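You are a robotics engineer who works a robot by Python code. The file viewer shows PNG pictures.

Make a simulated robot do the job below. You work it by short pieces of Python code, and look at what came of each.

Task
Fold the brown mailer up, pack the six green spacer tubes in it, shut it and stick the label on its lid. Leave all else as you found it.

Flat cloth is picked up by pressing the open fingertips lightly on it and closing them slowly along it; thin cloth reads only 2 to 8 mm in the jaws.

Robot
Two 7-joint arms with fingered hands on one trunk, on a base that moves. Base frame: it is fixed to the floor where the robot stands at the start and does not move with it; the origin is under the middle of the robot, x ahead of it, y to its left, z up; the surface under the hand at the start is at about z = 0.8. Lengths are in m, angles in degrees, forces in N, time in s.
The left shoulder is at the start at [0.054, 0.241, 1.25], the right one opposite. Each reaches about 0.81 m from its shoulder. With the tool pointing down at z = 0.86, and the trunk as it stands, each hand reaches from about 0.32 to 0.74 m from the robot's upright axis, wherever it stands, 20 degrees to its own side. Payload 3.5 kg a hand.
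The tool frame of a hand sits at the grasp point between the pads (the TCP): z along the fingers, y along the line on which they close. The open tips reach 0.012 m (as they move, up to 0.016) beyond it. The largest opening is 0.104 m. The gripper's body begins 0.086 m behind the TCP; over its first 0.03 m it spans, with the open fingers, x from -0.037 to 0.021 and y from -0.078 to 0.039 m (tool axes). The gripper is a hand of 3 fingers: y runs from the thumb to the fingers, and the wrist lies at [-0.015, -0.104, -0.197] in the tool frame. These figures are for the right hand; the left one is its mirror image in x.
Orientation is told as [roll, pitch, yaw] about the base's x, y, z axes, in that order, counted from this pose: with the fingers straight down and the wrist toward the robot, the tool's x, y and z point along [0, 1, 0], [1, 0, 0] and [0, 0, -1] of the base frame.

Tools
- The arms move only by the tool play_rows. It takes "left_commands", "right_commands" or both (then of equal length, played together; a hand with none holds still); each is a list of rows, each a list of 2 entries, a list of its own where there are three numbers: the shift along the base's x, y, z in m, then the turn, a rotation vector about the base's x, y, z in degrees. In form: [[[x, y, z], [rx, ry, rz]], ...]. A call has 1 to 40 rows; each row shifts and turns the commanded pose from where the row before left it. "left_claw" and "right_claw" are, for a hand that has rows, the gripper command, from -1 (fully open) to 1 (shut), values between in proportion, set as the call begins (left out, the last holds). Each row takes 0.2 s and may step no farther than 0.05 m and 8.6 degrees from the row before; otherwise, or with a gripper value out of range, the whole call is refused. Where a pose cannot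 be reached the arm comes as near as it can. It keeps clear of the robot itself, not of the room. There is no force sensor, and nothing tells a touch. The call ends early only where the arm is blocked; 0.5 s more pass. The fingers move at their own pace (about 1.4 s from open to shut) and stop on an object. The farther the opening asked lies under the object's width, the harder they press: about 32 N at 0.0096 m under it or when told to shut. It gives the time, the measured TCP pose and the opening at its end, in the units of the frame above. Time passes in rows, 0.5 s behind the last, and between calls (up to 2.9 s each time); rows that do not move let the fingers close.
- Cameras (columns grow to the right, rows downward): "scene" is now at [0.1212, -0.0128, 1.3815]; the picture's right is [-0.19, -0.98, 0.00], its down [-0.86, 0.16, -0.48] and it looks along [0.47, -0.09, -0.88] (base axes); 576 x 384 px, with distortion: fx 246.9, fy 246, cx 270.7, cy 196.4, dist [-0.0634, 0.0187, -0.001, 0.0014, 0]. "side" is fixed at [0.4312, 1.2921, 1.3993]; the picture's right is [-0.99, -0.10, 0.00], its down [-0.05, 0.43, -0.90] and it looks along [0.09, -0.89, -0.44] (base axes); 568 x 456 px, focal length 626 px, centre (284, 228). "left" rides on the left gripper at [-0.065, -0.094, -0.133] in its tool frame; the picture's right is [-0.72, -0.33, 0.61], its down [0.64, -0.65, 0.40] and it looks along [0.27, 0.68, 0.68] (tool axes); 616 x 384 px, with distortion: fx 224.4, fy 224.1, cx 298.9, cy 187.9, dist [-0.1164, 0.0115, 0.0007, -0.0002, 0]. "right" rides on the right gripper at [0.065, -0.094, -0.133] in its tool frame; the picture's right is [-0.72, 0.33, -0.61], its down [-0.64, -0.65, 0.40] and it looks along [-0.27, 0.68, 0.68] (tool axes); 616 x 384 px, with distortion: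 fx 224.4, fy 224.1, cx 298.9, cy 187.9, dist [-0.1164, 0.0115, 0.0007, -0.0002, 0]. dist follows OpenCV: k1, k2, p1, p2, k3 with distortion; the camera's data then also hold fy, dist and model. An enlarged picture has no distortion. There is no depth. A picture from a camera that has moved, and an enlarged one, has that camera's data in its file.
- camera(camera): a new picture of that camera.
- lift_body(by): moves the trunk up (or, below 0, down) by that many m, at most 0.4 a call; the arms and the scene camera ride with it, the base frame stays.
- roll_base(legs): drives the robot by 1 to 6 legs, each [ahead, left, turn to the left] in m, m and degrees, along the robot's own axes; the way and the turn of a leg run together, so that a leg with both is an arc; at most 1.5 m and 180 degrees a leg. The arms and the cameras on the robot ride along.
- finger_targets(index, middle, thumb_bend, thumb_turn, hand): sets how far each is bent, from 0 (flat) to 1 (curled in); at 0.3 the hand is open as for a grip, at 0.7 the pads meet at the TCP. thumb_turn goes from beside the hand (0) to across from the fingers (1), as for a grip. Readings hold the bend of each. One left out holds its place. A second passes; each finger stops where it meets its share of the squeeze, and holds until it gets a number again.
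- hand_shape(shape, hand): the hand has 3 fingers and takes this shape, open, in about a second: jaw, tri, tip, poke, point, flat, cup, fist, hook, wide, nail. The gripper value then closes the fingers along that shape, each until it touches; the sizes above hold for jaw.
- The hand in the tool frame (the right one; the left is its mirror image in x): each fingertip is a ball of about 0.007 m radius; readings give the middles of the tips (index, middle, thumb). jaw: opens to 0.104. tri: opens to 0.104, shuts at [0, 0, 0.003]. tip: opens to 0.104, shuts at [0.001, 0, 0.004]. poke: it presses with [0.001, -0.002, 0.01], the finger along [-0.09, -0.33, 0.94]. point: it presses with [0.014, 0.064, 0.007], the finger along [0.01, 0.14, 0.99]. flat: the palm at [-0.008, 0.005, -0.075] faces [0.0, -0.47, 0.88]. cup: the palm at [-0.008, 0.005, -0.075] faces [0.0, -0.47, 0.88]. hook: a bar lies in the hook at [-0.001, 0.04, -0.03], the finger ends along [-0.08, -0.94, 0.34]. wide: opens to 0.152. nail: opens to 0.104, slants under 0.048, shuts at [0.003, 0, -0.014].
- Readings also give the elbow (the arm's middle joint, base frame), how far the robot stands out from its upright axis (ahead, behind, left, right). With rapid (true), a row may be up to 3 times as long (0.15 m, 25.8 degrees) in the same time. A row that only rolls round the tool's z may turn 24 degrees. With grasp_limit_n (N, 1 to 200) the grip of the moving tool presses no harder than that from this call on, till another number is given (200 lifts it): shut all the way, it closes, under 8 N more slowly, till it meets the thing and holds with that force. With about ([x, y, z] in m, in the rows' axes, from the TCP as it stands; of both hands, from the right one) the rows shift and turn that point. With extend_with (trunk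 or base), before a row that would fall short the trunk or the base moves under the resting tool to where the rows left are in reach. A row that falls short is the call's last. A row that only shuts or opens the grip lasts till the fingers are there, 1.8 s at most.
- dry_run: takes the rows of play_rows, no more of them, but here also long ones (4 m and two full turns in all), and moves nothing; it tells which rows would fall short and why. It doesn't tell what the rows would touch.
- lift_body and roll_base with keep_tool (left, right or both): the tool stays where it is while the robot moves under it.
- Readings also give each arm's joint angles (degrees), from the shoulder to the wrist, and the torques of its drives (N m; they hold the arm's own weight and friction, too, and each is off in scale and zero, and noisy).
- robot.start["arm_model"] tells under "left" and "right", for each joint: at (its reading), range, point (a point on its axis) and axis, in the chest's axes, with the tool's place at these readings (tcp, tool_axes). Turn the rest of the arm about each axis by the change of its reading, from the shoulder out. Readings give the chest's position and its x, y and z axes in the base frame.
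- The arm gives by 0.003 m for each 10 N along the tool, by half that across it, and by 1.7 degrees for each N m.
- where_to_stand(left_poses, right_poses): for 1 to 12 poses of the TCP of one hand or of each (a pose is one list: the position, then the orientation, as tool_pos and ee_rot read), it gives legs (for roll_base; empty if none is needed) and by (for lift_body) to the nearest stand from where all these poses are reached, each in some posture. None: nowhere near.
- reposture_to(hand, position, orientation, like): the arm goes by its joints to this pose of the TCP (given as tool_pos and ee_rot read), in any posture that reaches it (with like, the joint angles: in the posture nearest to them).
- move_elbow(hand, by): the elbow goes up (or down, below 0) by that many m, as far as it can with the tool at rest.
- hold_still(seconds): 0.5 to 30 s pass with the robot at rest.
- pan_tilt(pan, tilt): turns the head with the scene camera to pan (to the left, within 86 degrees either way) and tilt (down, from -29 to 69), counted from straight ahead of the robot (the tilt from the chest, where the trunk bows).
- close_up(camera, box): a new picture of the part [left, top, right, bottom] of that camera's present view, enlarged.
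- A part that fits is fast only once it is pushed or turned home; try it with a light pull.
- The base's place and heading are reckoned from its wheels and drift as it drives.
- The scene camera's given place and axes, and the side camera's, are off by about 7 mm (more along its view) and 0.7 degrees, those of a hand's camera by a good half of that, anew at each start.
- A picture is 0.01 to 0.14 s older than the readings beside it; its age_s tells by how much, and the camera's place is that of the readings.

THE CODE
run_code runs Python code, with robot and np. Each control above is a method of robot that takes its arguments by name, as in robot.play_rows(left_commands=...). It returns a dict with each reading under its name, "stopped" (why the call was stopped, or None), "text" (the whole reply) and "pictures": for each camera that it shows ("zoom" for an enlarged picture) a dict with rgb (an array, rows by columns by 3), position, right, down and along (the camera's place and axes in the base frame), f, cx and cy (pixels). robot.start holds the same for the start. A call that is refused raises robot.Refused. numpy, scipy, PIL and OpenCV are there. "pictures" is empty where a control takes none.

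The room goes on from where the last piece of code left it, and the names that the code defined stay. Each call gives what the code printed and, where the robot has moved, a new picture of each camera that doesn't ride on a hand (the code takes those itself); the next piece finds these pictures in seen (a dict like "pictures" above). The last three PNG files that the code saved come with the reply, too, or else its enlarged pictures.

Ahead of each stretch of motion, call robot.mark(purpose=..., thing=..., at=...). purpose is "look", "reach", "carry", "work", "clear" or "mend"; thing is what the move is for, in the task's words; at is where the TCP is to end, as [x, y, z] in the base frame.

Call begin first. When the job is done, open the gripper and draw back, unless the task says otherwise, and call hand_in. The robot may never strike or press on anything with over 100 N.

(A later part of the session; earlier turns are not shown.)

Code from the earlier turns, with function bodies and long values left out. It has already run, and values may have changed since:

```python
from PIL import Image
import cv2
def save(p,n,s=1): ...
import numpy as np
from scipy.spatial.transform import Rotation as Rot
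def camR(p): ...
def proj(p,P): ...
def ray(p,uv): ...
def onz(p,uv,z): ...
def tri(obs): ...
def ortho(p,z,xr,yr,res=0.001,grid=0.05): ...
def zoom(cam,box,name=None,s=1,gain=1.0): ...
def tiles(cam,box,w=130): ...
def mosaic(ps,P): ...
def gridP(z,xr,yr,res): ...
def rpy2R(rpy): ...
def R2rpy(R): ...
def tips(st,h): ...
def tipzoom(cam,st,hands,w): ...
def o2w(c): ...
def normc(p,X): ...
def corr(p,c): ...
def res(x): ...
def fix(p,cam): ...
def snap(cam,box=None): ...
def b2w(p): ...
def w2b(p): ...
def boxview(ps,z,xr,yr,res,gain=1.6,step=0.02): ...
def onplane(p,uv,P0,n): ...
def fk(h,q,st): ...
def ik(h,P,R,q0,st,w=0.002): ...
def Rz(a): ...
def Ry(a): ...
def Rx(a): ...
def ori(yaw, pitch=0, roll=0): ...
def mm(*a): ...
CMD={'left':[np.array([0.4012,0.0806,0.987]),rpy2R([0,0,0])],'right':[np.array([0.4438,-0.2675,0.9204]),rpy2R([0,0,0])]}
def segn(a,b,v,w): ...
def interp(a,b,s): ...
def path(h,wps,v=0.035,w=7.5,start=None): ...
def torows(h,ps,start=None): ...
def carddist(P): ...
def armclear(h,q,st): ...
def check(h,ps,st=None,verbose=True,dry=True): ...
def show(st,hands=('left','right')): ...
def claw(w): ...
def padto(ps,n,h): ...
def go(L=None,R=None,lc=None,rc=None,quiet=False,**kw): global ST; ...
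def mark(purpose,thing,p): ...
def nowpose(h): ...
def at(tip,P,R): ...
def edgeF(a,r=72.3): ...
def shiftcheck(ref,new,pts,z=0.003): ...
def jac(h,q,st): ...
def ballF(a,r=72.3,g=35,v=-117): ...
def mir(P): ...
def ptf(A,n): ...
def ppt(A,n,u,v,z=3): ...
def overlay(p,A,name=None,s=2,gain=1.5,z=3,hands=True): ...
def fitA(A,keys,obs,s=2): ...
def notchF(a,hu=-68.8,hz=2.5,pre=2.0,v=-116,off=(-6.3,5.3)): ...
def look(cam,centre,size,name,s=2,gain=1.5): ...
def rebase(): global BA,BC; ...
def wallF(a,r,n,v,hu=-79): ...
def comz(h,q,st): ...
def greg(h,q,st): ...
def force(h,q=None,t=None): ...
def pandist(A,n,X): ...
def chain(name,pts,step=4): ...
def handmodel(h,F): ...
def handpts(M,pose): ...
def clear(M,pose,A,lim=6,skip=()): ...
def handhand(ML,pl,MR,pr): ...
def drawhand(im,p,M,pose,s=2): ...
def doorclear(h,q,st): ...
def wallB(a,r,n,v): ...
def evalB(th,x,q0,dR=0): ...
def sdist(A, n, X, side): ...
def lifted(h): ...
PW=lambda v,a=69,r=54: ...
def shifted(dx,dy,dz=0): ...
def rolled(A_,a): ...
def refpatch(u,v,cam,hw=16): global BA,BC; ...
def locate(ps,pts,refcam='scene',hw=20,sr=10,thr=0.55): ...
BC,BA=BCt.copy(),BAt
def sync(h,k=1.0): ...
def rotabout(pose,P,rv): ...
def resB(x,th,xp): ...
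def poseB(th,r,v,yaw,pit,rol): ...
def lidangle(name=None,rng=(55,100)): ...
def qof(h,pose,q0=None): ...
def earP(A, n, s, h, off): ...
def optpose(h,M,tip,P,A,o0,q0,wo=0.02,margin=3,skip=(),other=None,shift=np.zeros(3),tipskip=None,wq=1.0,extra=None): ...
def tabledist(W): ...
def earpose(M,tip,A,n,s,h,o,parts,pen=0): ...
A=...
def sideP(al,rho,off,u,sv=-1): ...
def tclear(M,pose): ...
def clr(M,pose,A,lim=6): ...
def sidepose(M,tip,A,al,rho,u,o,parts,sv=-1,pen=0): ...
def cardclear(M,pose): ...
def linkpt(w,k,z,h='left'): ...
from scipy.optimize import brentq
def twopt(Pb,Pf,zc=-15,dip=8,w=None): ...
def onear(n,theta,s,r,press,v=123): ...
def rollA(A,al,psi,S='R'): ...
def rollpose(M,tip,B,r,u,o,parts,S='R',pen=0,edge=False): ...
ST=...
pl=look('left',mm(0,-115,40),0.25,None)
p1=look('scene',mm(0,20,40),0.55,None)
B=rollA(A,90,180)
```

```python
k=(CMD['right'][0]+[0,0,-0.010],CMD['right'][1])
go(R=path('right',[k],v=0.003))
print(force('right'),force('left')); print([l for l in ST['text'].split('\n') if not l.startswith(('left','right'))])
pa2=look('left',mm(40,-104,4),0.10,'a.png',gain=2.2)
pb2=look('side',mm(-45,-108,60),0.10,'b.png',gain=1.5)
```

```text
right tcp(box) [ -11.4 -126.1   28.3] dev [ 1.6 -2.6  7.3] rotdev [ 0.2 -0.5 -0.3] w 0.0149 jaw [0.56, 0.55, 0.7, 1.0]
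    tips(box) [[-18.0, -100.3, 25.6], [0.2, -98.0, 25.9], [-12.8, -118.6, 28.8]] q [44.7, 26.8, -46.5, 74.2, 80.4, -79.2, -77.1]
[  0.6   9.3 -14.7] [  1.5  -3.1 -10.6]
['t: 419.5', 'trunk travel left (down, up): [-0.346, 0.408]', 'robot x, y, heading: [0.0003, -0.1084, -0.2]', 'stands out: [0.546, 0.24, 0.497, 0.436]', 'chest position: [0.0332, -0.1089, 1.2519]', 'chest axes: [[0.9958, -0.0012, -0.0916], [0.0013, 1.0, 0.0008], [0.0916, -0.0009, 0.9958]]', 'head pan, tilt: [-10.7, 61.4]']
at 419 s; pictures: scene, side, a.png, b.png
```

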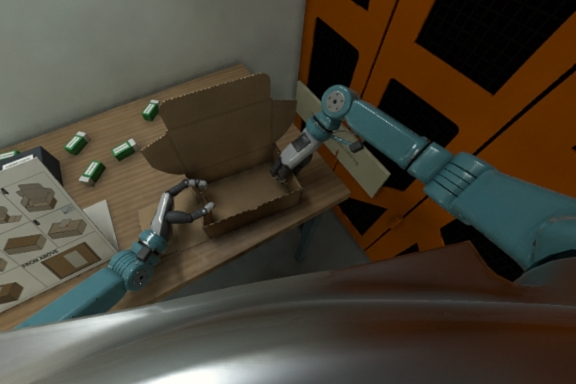

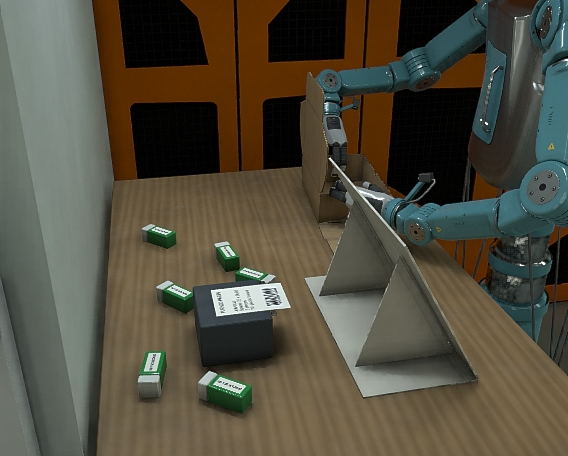

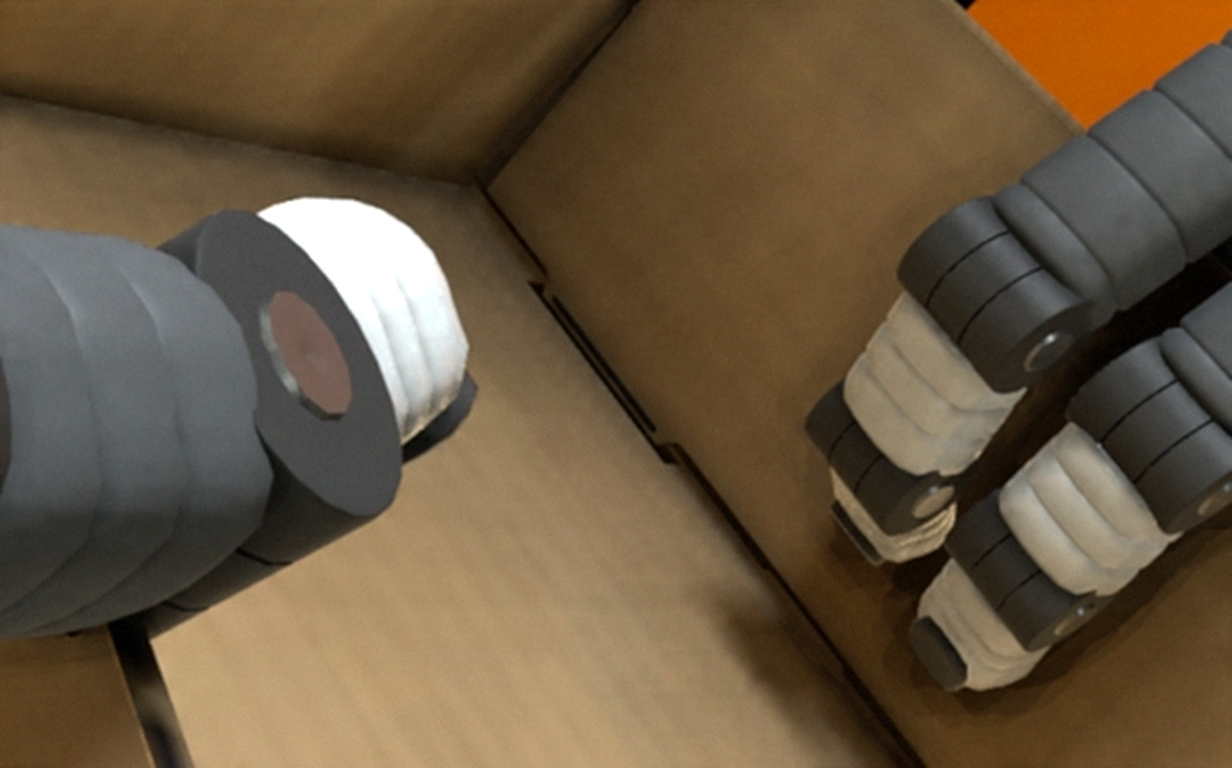

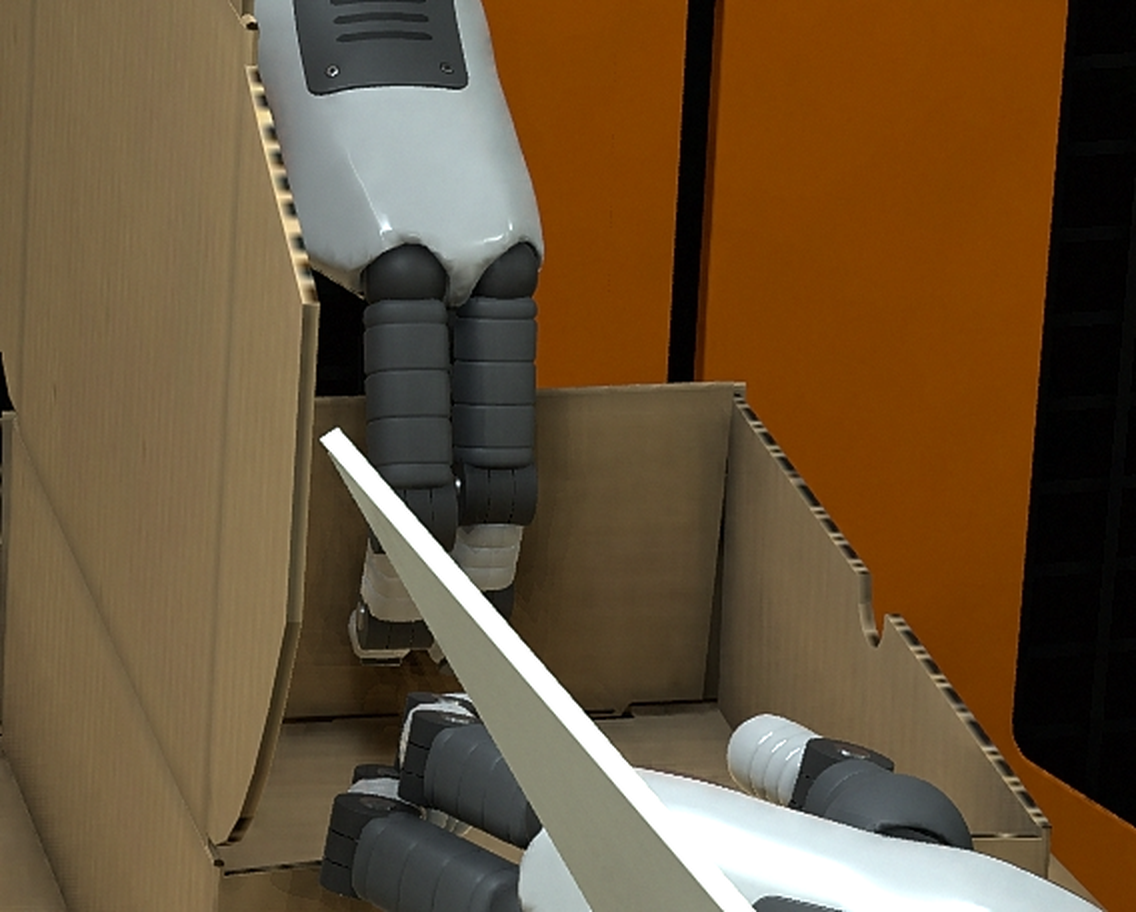

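```python
A.update(oR=90,sR=72,iR=108,eBR=90,eFR=90,v=14,eBL=112,eFL=112); rebase()
p1=look('scene',mm(0,-20,40),0.5,None); overlay(p1,A,'c.png')
print(ST['right_fingertips'],ST['left_fingertips'])
MRp=handmodel('right',dict(i=[(6,27,3),(7,29,-11),(9,31,-34),(10,20,-77)],m=[(-11,27,4),(-12,39,-8),(-13,47,-34),(-14,31,-82)],t=[(0,8,2),(0,-8,-14),(0,-27,-52),(0,-37,-88)]))
Rnow=nowpose('right'); ML46=handmodel('left',0.046); tipM=linkpt(0.046,'m',4)/1000
ql=np.array(ST['left_joint angles'])
for u,o in [(-48,(0,-5,-55)),(-48,(15,-10,-55)),(-48,(-20,-5,-50)),(-48,(-40,0,-35)),(45,(0,-5,-55))]:
    pose=at(tipM,mm(u,-118.5,85.5),ori(*o)); q,e=qof('left',pose,ql)
    print(u,o,q.round(),round(e,1),clr(ML46,pose,A,12),handhand(ML46,pose,MRp,Rnow))
```

```text
box at [ 0.4365 -0.1082] 13.35
[[0.0067, 0.0258, 0.0027], [-0.0115, 0.0282, 0.0025], [0.0014, 0.0075, -0.0005]] [[-0.0061, 0.0315, 0.0033], [0.0089, 0.032, 0.004], [-0.0068, -0.0299, 0.0033]]
-48 (0, -5, -55) [  2.  -5. -44. 107. -13. -49.  79.] 0.0 {'middle/eFR': 8.9, 'middle/oR': 5.5, 'middle/sR': 0.9, 'middle/iR': 2.4} 0.2
-48 (15, -10, -55) [ -8. -20. -40. 104. -33. -49.  86.] 0.0 {'middle/eFR': 8.9, 'middle/oR': 5.5, 'middle/sR': 0.9, 'middle/iR': 2.4} 0.2
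-48 (-20, -5, -50) [ 26.  13. -58. 105.  17. -50.  78.] 0.0 {'middle/eFR': 8.9, 'middle/oR': 5.5, 'middle/sR': 0.9, 'middle/iR': 2.4} -5.2
-48 (-40, 0, -35) [ 46.  17. -72. 102.  34. -50.  62.] 0.0 {'middle/eFR': 8.9, 'middle/oR': 5.5, 'middle/sR': 0.9, 'middle/iR': 2.4} -15.1
45 (0, -5, -55) [ 20.   1. -44.  95.  -0. -46.  85.] 0.0 {'middle/lid': 1.6, 'middle/eBR': 9.3, 'middle/oR': 5.5, 'middle/sR': 0.9, 'middle/iR': 2.4} -13.3
at 419 s; pictures: c.png
```

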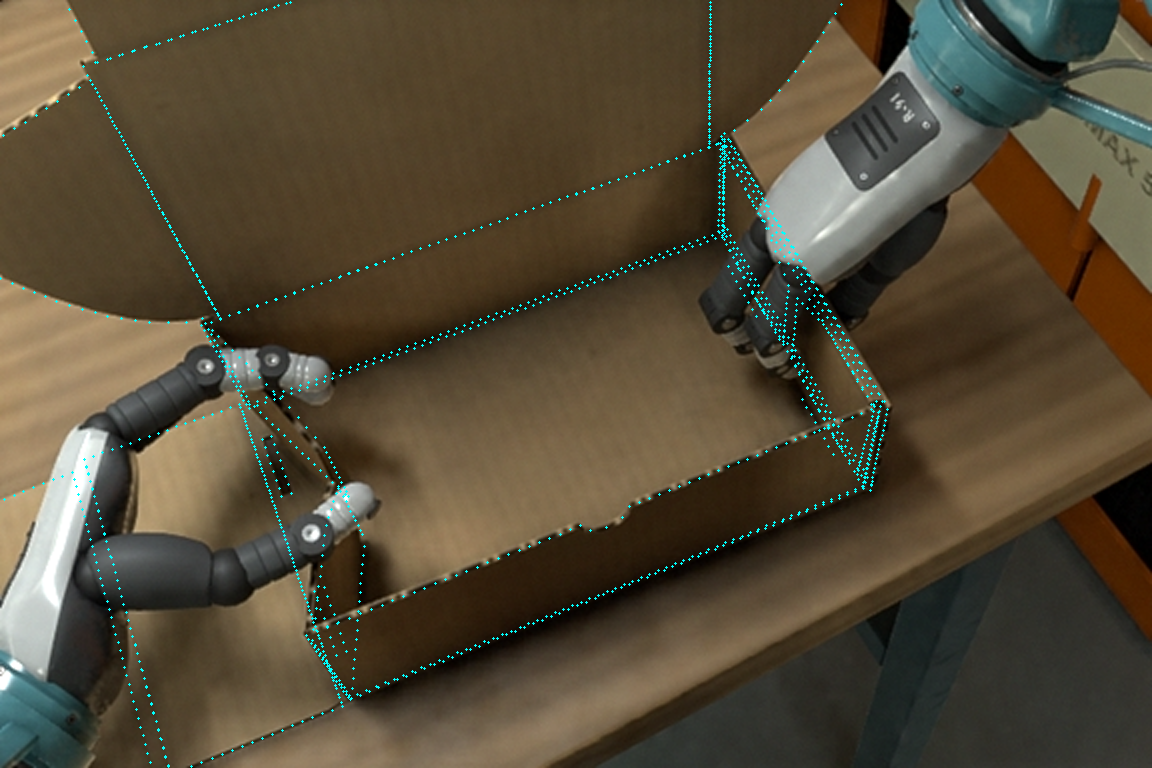

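```python
def twotip(h,Pb,Pf,zdir,w=None):
    Pb,Pf=np.array(Pb,float),np.array(Pf,float); d=np.linalg.norm(Pb-Pf)
    f=lambda w: np.linalg.norm(linkpt(w,'m',4,h)-linkpt(w,'t',3,h))-d
    if w is None: w=0.104 if f(0.104)<0 else brentq(f,0,0.104)
    a,b=linkpt(w,'m',4,h),linkpt(w,'t',3,h); e=(a-b)/np.linalg.norm(a-b)
    R=Rot.align_vectors([(Pb-Pf)/d,np.array(zdir)/np.linalg.norm(zdir)],[e,[0,0,1]],weights=[1e3,1])[0].as_matrix()
    return at(a/1000,mm(Pb),Rz(BA)@R),w
for ub,uf,dip in [(50,-58,25),(50,-58,35),(52,-62,30)]:
    pose,w=twotip('left',(ub,-119,84.5),(uf,-119,85.7),(0,-np.cos(np.radians(dip)),-np.sin(np.radians(dip)))); M=handmodel('left',w); q,e=qof('left',pose,ql)
    print(ub,uf,dip,round(w,3),q.round(),round(e,1),clr(M,pose,A,12),handhand(M,pose,MRp,Rnow))
    print('   ',robot.dry_run(left_commands=torows('left',[(CMD['left'][0]+[0,0,.04],CMD['left'][1]),(pose[0]+[0,0,.02],pose[1]),pose]))['text'].split('fingertips at')[0][:260])
```

```text
50 -58 25 0.094 [  7.  -3. -35.  93.   3. -23.  66.] 0.0 {'middle/lid': 10.9, 'middle/eBR': 8.1, 'thumb/eFR': 7.3, 'thumb/oR': 4.2, 'middle/oR': 4.4, 'thumb/sR': -0.2, 'middle/sR': -0.1, 'thumb/iR': 1.4, 'middle/iR': 1.4} 17.3
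    every row is in reach
left 
50 -58 35 0.094 [ 11.  -2. -40.  96.  -7. -37.  73.] 0.0 {'middle/lid': 10.8, 'middle/eBR': 8.1, 'thumb/eFR': 7.3, 'thumb/oR': 4.2, 'middle/oR': 4.4, 'thumb/sR': -0.2, 'middle/sR': -0.1, 'thumb/iR': 1.4, 'middle/iR': 1.4} 15.7
    every row is in reach
left 
52 -62 30 0.1 [  9.  -3. -37.  95.  -3. -30.  70.] 0.0 {'thumb/F': 11.3, 'middle/lid': 9.4, 'middle/eBR': 7.8, 'thumb/eFR': 6.8, 'thumb/oR': 4.2, 'middle/oR': 4.4, 'thumb/sR': -0.2, 'middle/sR': -0.1, 'thumb/iR': 1.4, 'middle/iR': 1.4, 'middle/dR': 11.2} 17.1
    every row is in reach
left
at 419 s; pictures: scene, side
```

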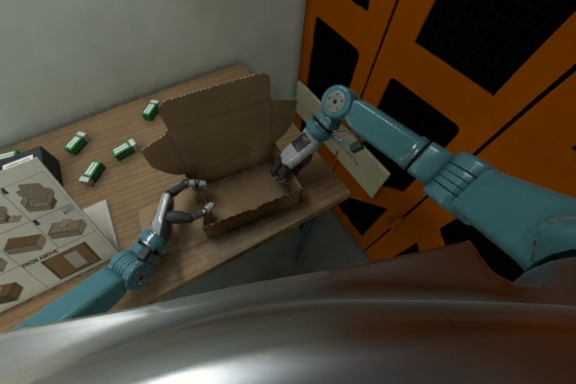

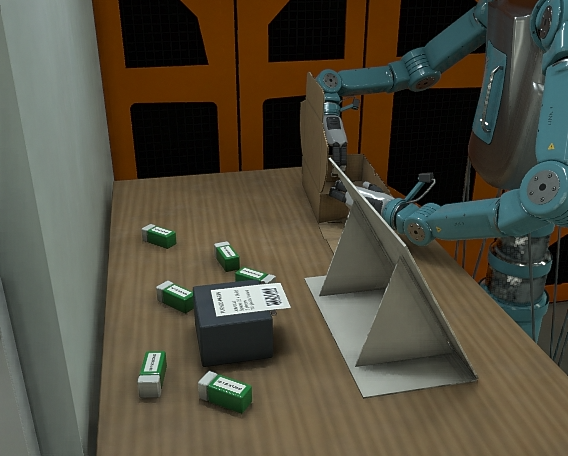

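```python
dip=28
Ltop,wt=twotip('left',(50,-119.5,84.5),(-58,-119.5,85.7),(0,-np.cos(np.radians(dip)),-np.sin(np.radians(dip)))); Mt=handmodel('left',wt)
up=(CMD['left'][0]+[0,0,.03],CMD['left'][1])
ps1=path('left',[up],v=0.015)
ps2=path('left',[(Ltop[0]+mm(0,120,32)-mm(0,0,0),interp(up,Ltop,.8)[1]),(Ltop[0]+mm(0,20,14)-mm(0,0,0),Ltop[1],.025),(Ltop[0]+[0,0,.008],Ltop[1],.012)],v=0.03,w=5,start=up)
print([(clr(Mt,p,A,10),handhand(Mt,p,MRp,Rnow)) for p in ps2])
check('left',ps1+ps2)
mark('reach','top of the right side wall',Ltop[0])
go(L=ps1,quiet=True); go(L=ps2,lc=claw(wt))
print(force('right'),force('left'))
p1=look('scene',mm(0,-115,70),0.25,None); overlay(p1,A,'a.png')
pr=look('right',mm(-30,-120,70),0.2,None); overlay(pr,A,'b.png')
pl=look('left',mm(-30,-115,40),0.25,None); overlay(pl,None,'c.png')
```

```text
[({}, 155.3), ({}, 136.8), ({}, 118.2), ({}, 97.8), ({}, 79.4), ({}, 61.9), ({}, 46.0), ({}, 33.3), ({}, 21.6), ({}, 18.3), ({'thumb/sR': 7.8, 'middle/sR': 7.8, 'thumb/iR': 9.4, 'middle/iR': 9.4}, 15.3)]
left n 13 q [  5.  -8. -32.  95.   5. -29.  56.] err 0.0 card clear 0.056 elbow [0.08 0.08 0.95]
   dry: every row is in reach
left 
left tcp(box) [  -4.7 -117.5   98.1] dev [-0.4  1.9 -1.3] rotdev [-0.1 -0.3 -0.2] w 0.0942 jaw [0.34, 0.34, 0.33, 0.98]
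    tips(box) [[49.2, -126.0, 106.6], [49.0, -118.1, 91.2], [-59.3, -118.4, 91.7]] q [25.7, 12.4, -61.5, 95.3, -22.4, -33.3, 117.3]
[ -0.4   4.  -12.7] [ 3.4 -3.4 -0.7]
at 424 s; pictures: scene, side, a.png, b.png, c.png
```

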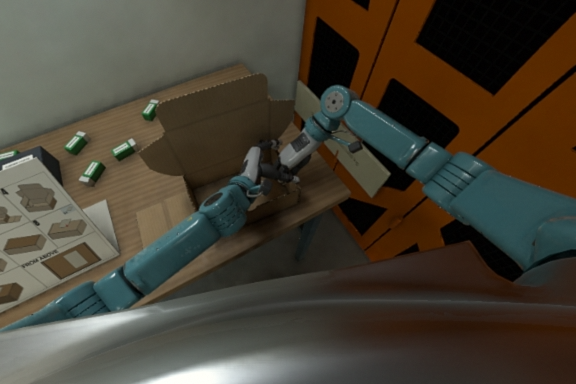

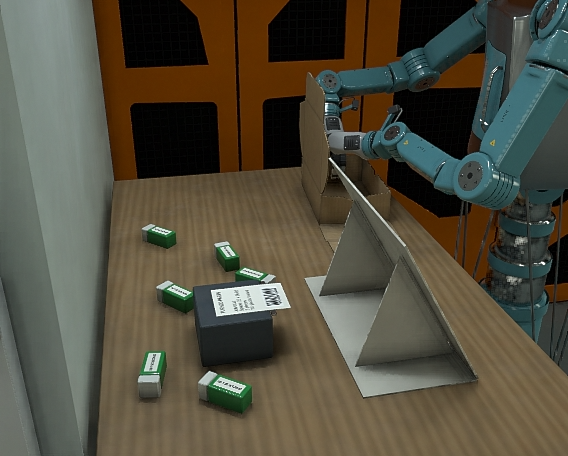

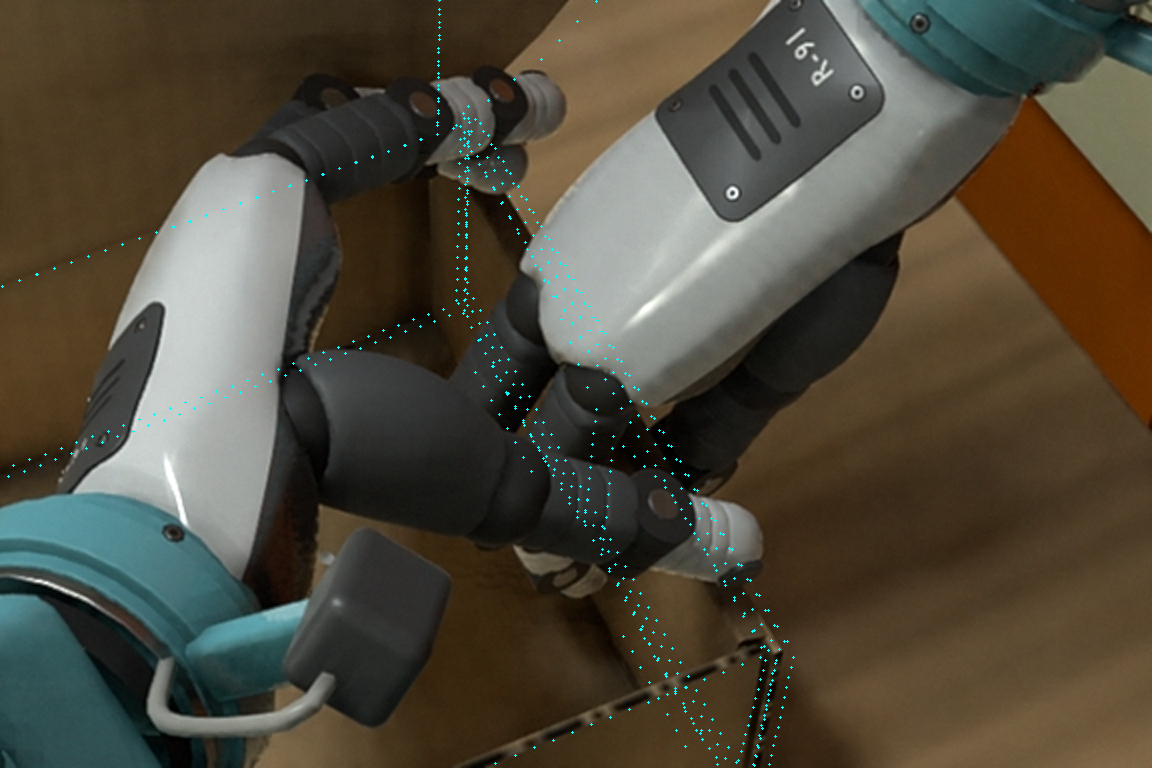

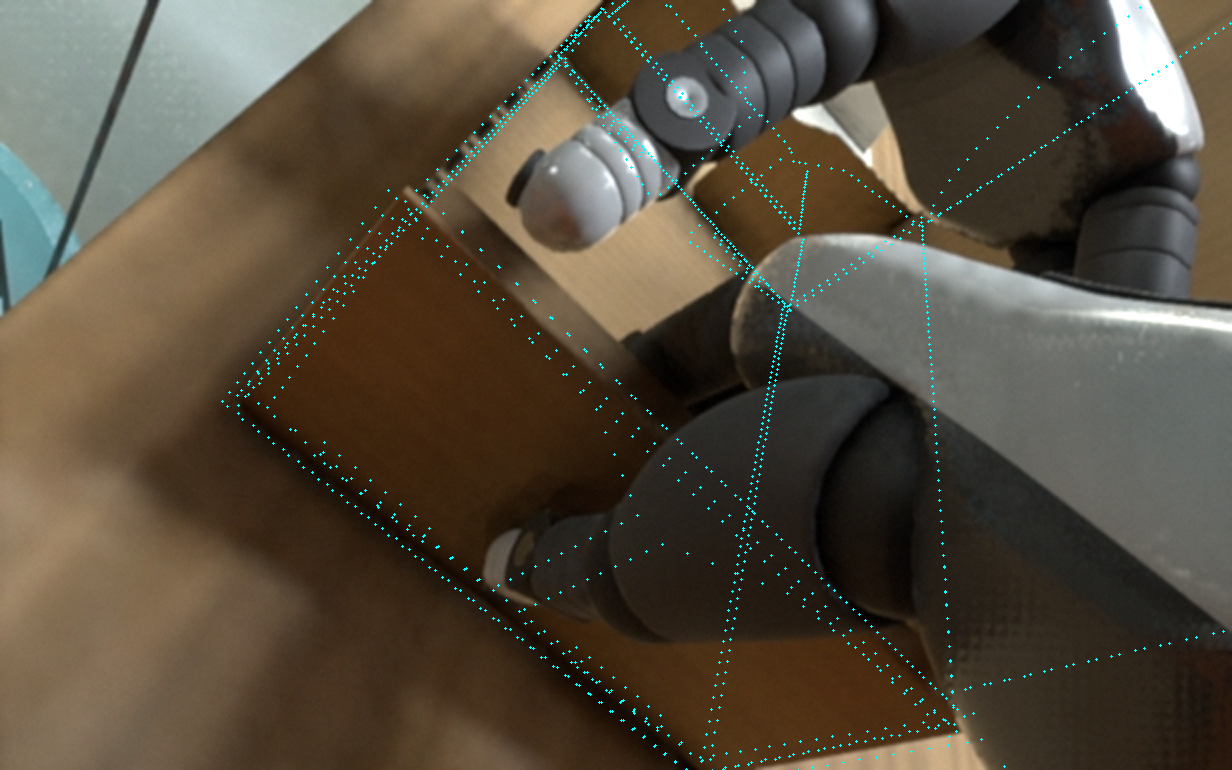

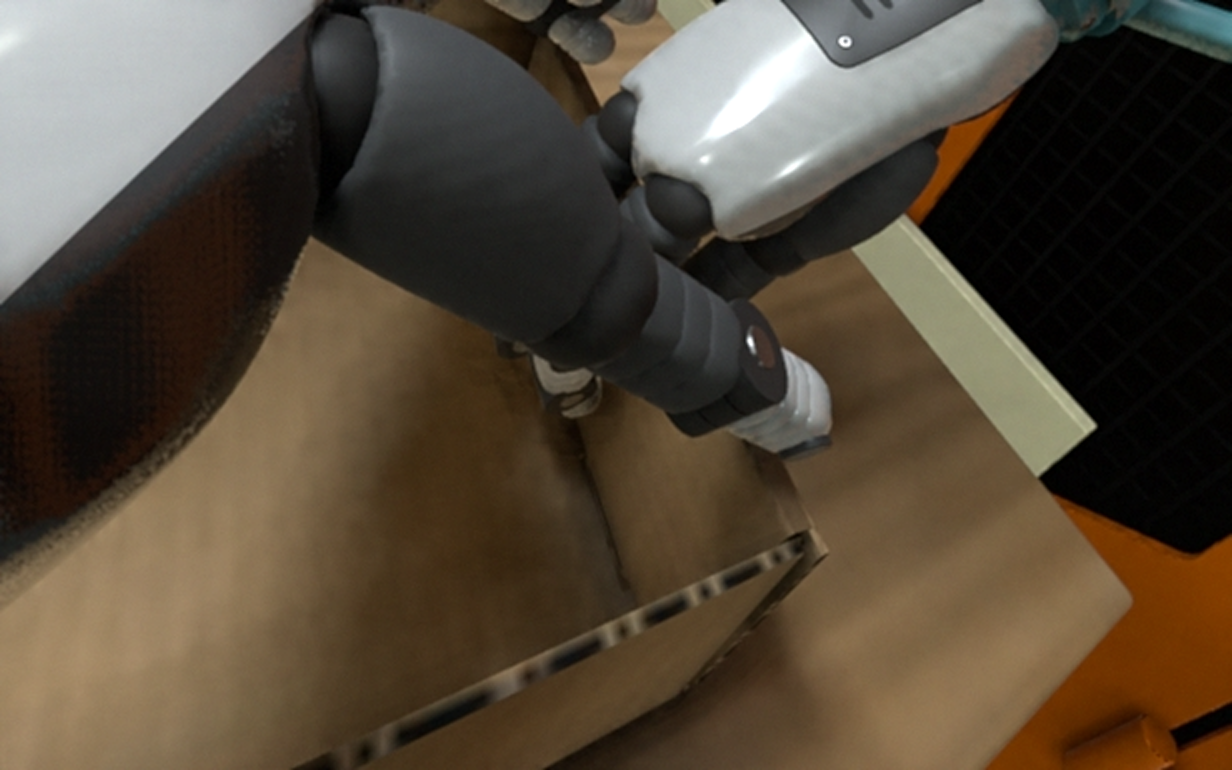

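```python
p2=look('scene',mm(0,190,0),0.3,None); overlay(p2,A,'a.png')
p3=look('side',mm(0,130,30),0.25,None); overlay(p3,A,'b.png')
t,y=locate([p2],[(76,275),(-76,275),(80,198),(-80,198)],sr=20,thr=0.3)
```

```text
(76, 275) (-14.0, -13.75) 0.23; (-76, 275) (-16.5, -15.25) 0.11; (80, 198) (-17.25, 20.0) 0.22; (-80, 198) (-3.0, -10.5) 0.18; code44:18: RuntimeWarning: Mean of empty slice.
  src,dst=np.array(src,float),np.array(dst,float); a,b=src-src.mean(0),dst-dst.mean(0)
numpy/_core/_methods.py:144: RuntimeWarning: invalid value encountered in scalar divide
  ret = ret.dtype.type(ret / rcount)
Traceback (most recent call last):
  File "code122", line 3, in <module>
    t,y=locate([p2],[(76,275),(-76,275),(80,198),(-80,198)],sr=20,thr=0.3)
        ~~~~~~^^^^^^^^^^^^^^^^^^^^^^^^^^^^^^^^^^^^^^^^^^^^^^^^^^^^^^^^^^^^
  File "code44", line 19, in locate
    yaw=np.degrees(np.arctan2((a[:,0]*b[:,1]-a[:,1]*b[:,0]).sum(),(a*b).sum())); t=dst.mean(0)-Rz(yaw)[:2,:2]@src.mean(0)
                               ~^^^^^
IndexError: too many indices for array: array is 1-dimensional, but 2 were indexed
at 424 s; pictures: a.png, b.png
```

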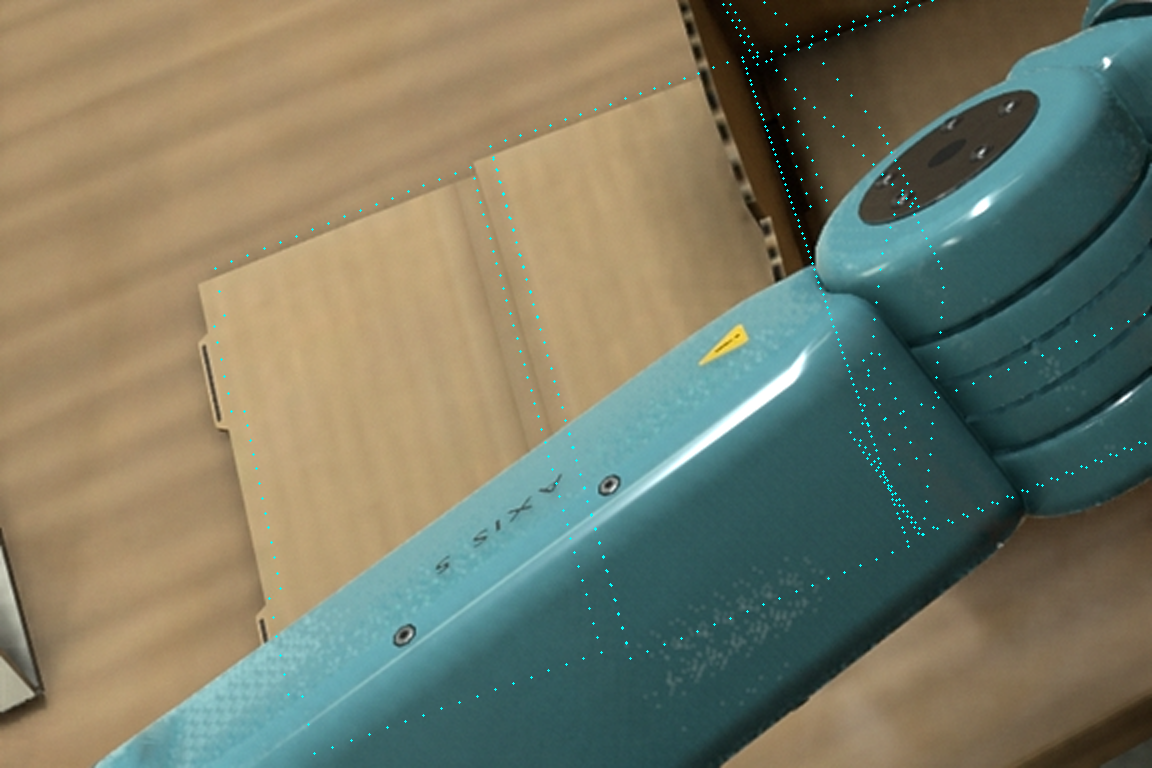

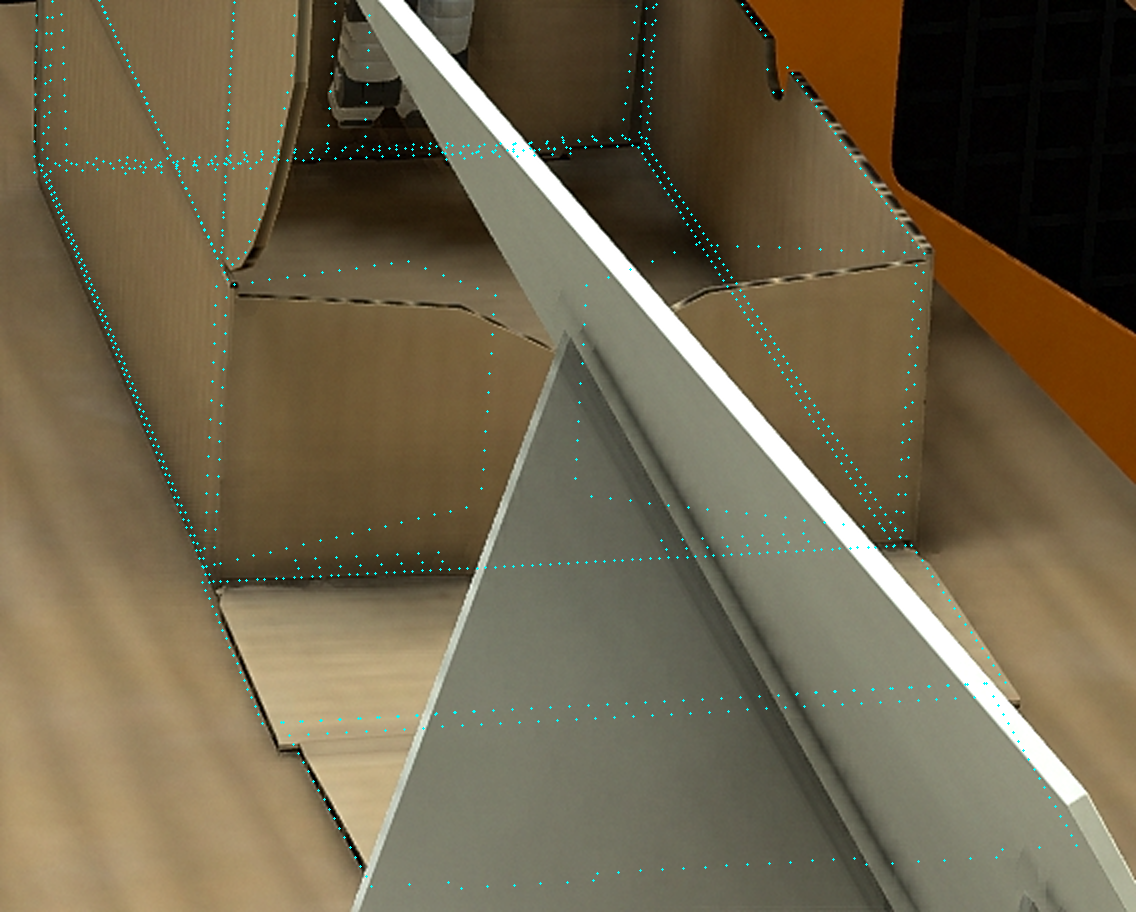

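```python
A=fitA(A,['u','v','yaw'],[(p2,'iL',(72.6,275.3),(199,285)),(p2,'oL',(80.5,198.3),(473,163)),(p3,'oL',(80.5,198.3),(282,745)),(p3,'oL',(-80.5,198.3),(1020,702)),(p1,'oR',(-80.5,-198.3),(774,645)),(pr,'oR',(-80.5,-198.3),(411,187))])
rebase(); A.update(eBL=87,eFL=87,B=90)
overlay(p1,A,'a.png'); overlay(pr,A,'b.png')
print((w2b(tips(ST,'left'))*1000).round(1),(w2b(tips(ST,'right'))*1000).round(1))
```

```text
{'u': 0.7, 'v': 4.9, 'yaw': 0.9} res [1.2 0.9 2.  2.8 1.6 1. ]
box at [ 0.4361 -0.1033] 14.25
[[  46.4 -131.7  106.6]
 [  46.4 -123.7   91.2]
 [ -61.9 -122.4   91.7]] [[ -17.5 -112.9   24.5]
 [  -1.4 -113.    25. ]
 [ -13.8 -132.3   27. ]]
at 424 s; pictures: a.png, b.png
```

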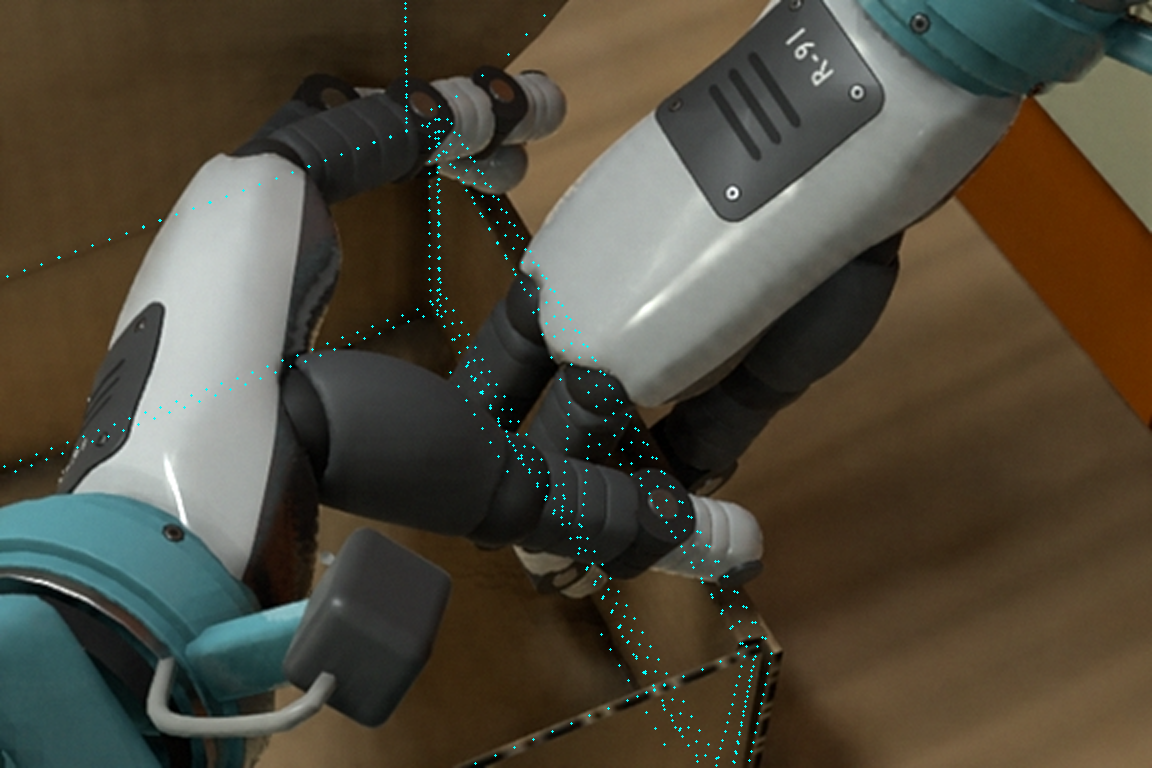

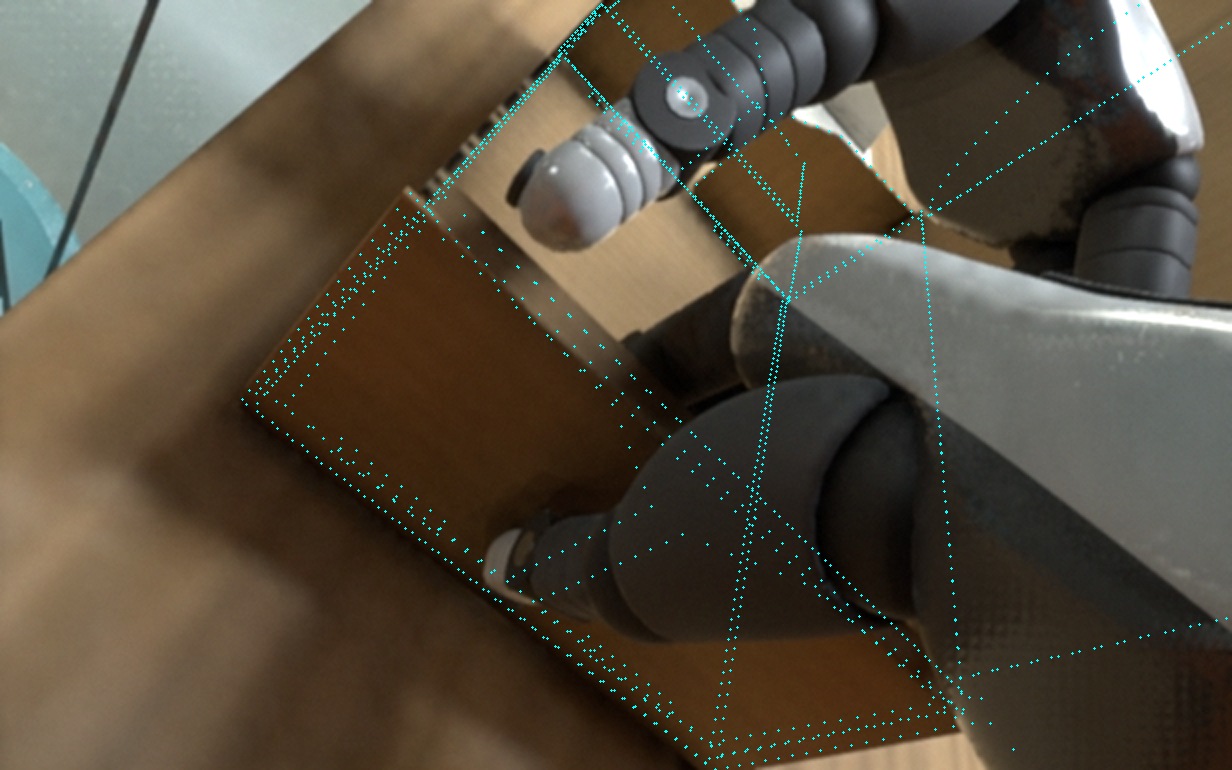

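```python
c=CMD['left']; d=mm(1,4,0)-mm(0,0,0)
k1=(c[0]+d+[0,0,-.004],c[1]); k2=(c[0]+d+[0,0,-.019],c[1])
mark('work','top of the right side wall',k2[0])
go(L=path('left',[k1,(*k2,.004)],v=0.004))
print(force('right'),force('left'))
pb3=look('side',mm(-45,-120,40),0.10,'b.png',gain=1.8)
pl=look('left',mm(-40,-118,5),0.1,'c.png',gain=2.6)
pr=look('right',mm(-30,-120,70),0.2,'a.png')
```

```text
left tcp(box) [  -6.1 -117.1   87.9] dev [-0.2  3.1  7.5] rotdev [-0.8 -0.2 -0.9] w 0.0941 jaw [0.34, 0.33, 0.34, 0.96]
    tips(box) [[47.6, -127.0, 96.2], [48.9, -120.3, 84.0], [-60.9, -117.6, 85.1]] q [24.5, 12.7, -60.6, 93.3, -23.1, -29.7, 118.0]
[ -1.6   5.8 -11.7] [-0.2 -0.7 -9.5]
at 426 s; pictures: scene, side, b.png, c.png, a.png
```

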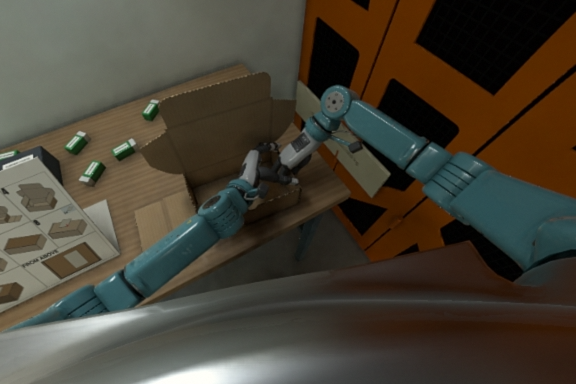

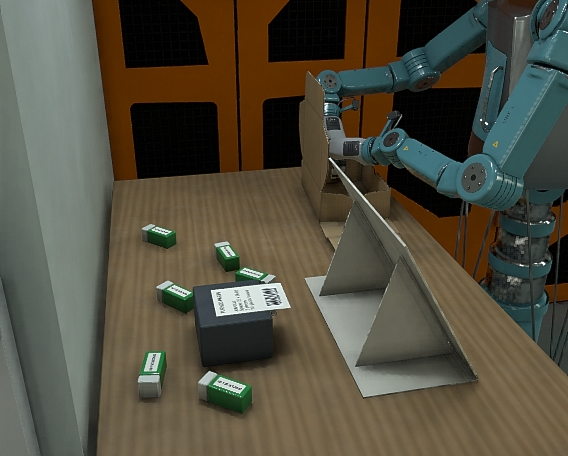

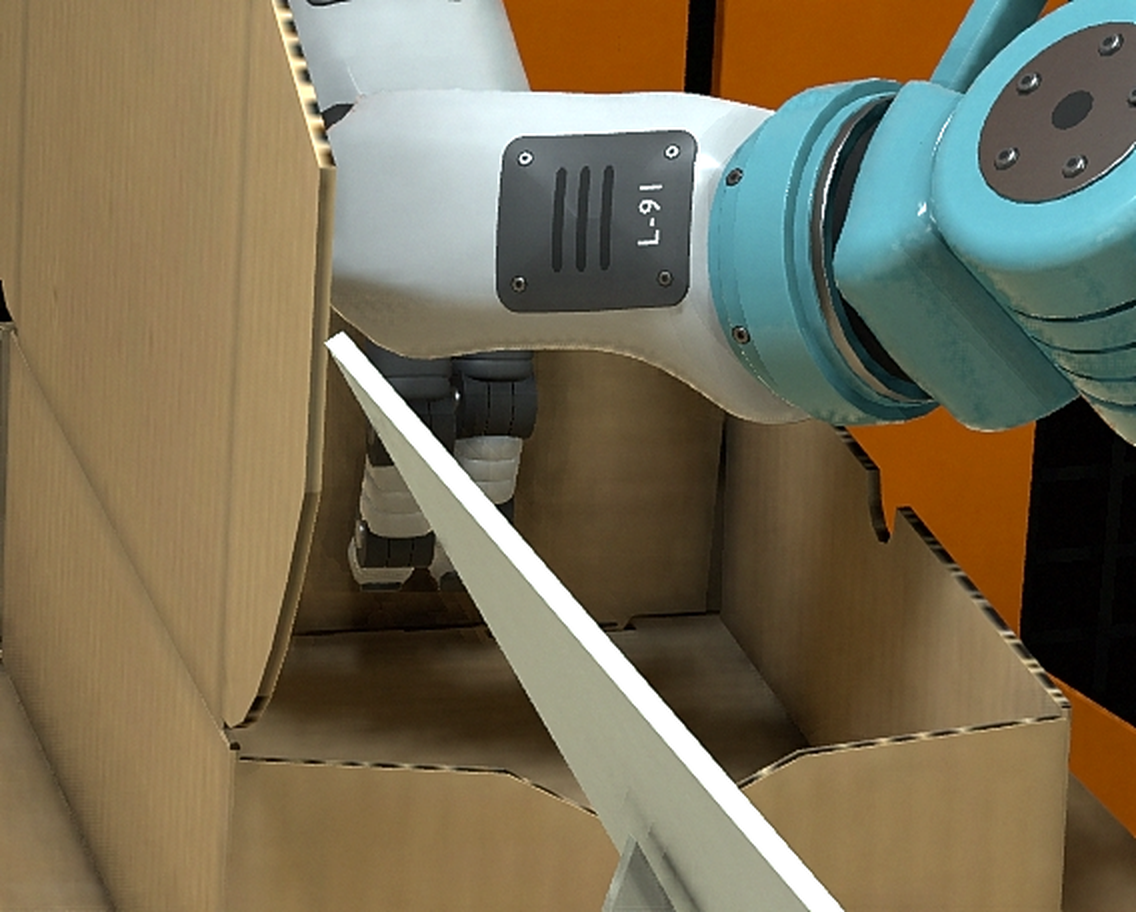

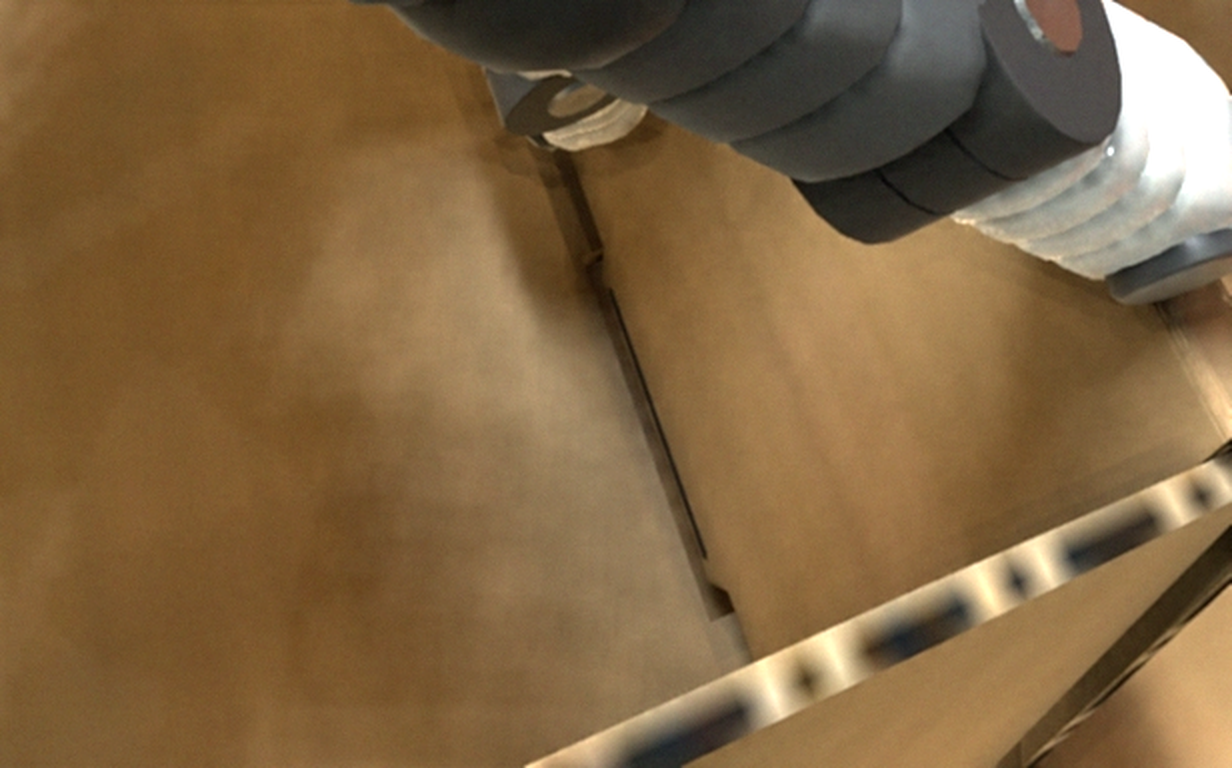

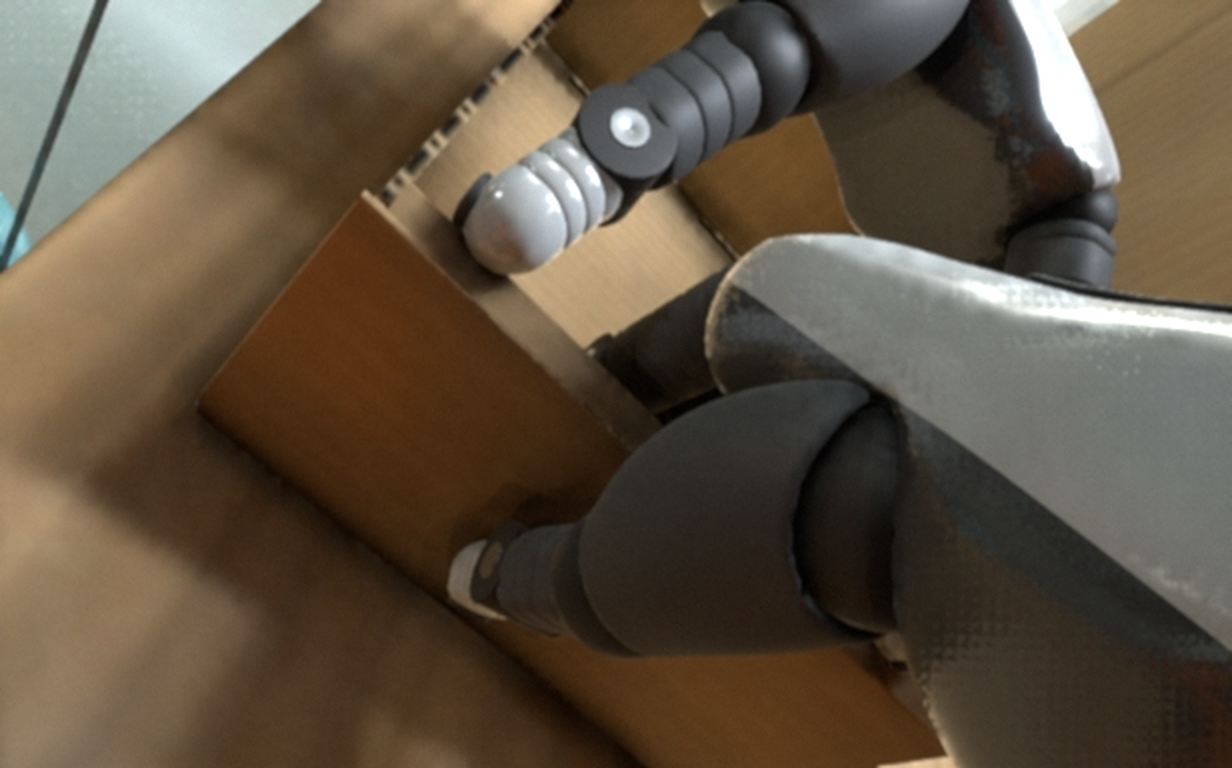

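```python
c=CMD['left']; k2=(c[0]+mm(0,-1.5,-10)-mm(0,0,0),c[1])
go(L=path('left',[k2],v=0.004))
print(force('right'),force('left'))
pb4=look('side',mm(-45,-120,40),0.10,None)
def crop(p,P,w=70,h=45,s=6,gain=2.5):
    c=proj(p,P); x,y=int(c[0]-w),int(c[1]-h); im=np.clip(p['rgb'][max(0,y):y+2*h,max(0,x):x+2*w]*gain,0,255).astype(np.uint8)
    return cv2.resize(im,(2*w*s,2*h*s),interpolation=cv2.INTER_CUBIC)
P=mm(-60,-118,4)
Image.fromarray(np.vstack([crop(p,P,70,22,8) for p in (pb2,pb3,pb4)])).save('b.png')
pl=look('left',mm(-40,-118,5),0.1,'c.png',gain=2.6)
p3=look('side',mm(0,130,30),0.3,None); overlay(p3,A,'a.png')
```

```text
left tcp(box) [  -6.6 -120.9   85.3] dev [-0.6  0.8 14.9] rotdev [-1.4 -0.9 -0.9] w 0.0927 jaw [0.34, 0.33, 0.35, 0.96]
    tips(box) [[47.0, -130.8, 94.3], [48.6, -124.0, 80.3], [-62.6, -121.7, 81.5]] q [23.9, 11.7, -59.7, 91.7, -24.8, -27.6, 118.4]
[-3.2  7.7 -9.6] [ -0.1   1.  -17.7]
at 427 s; pictures: scene, side, b.png, c.png, a.png
```

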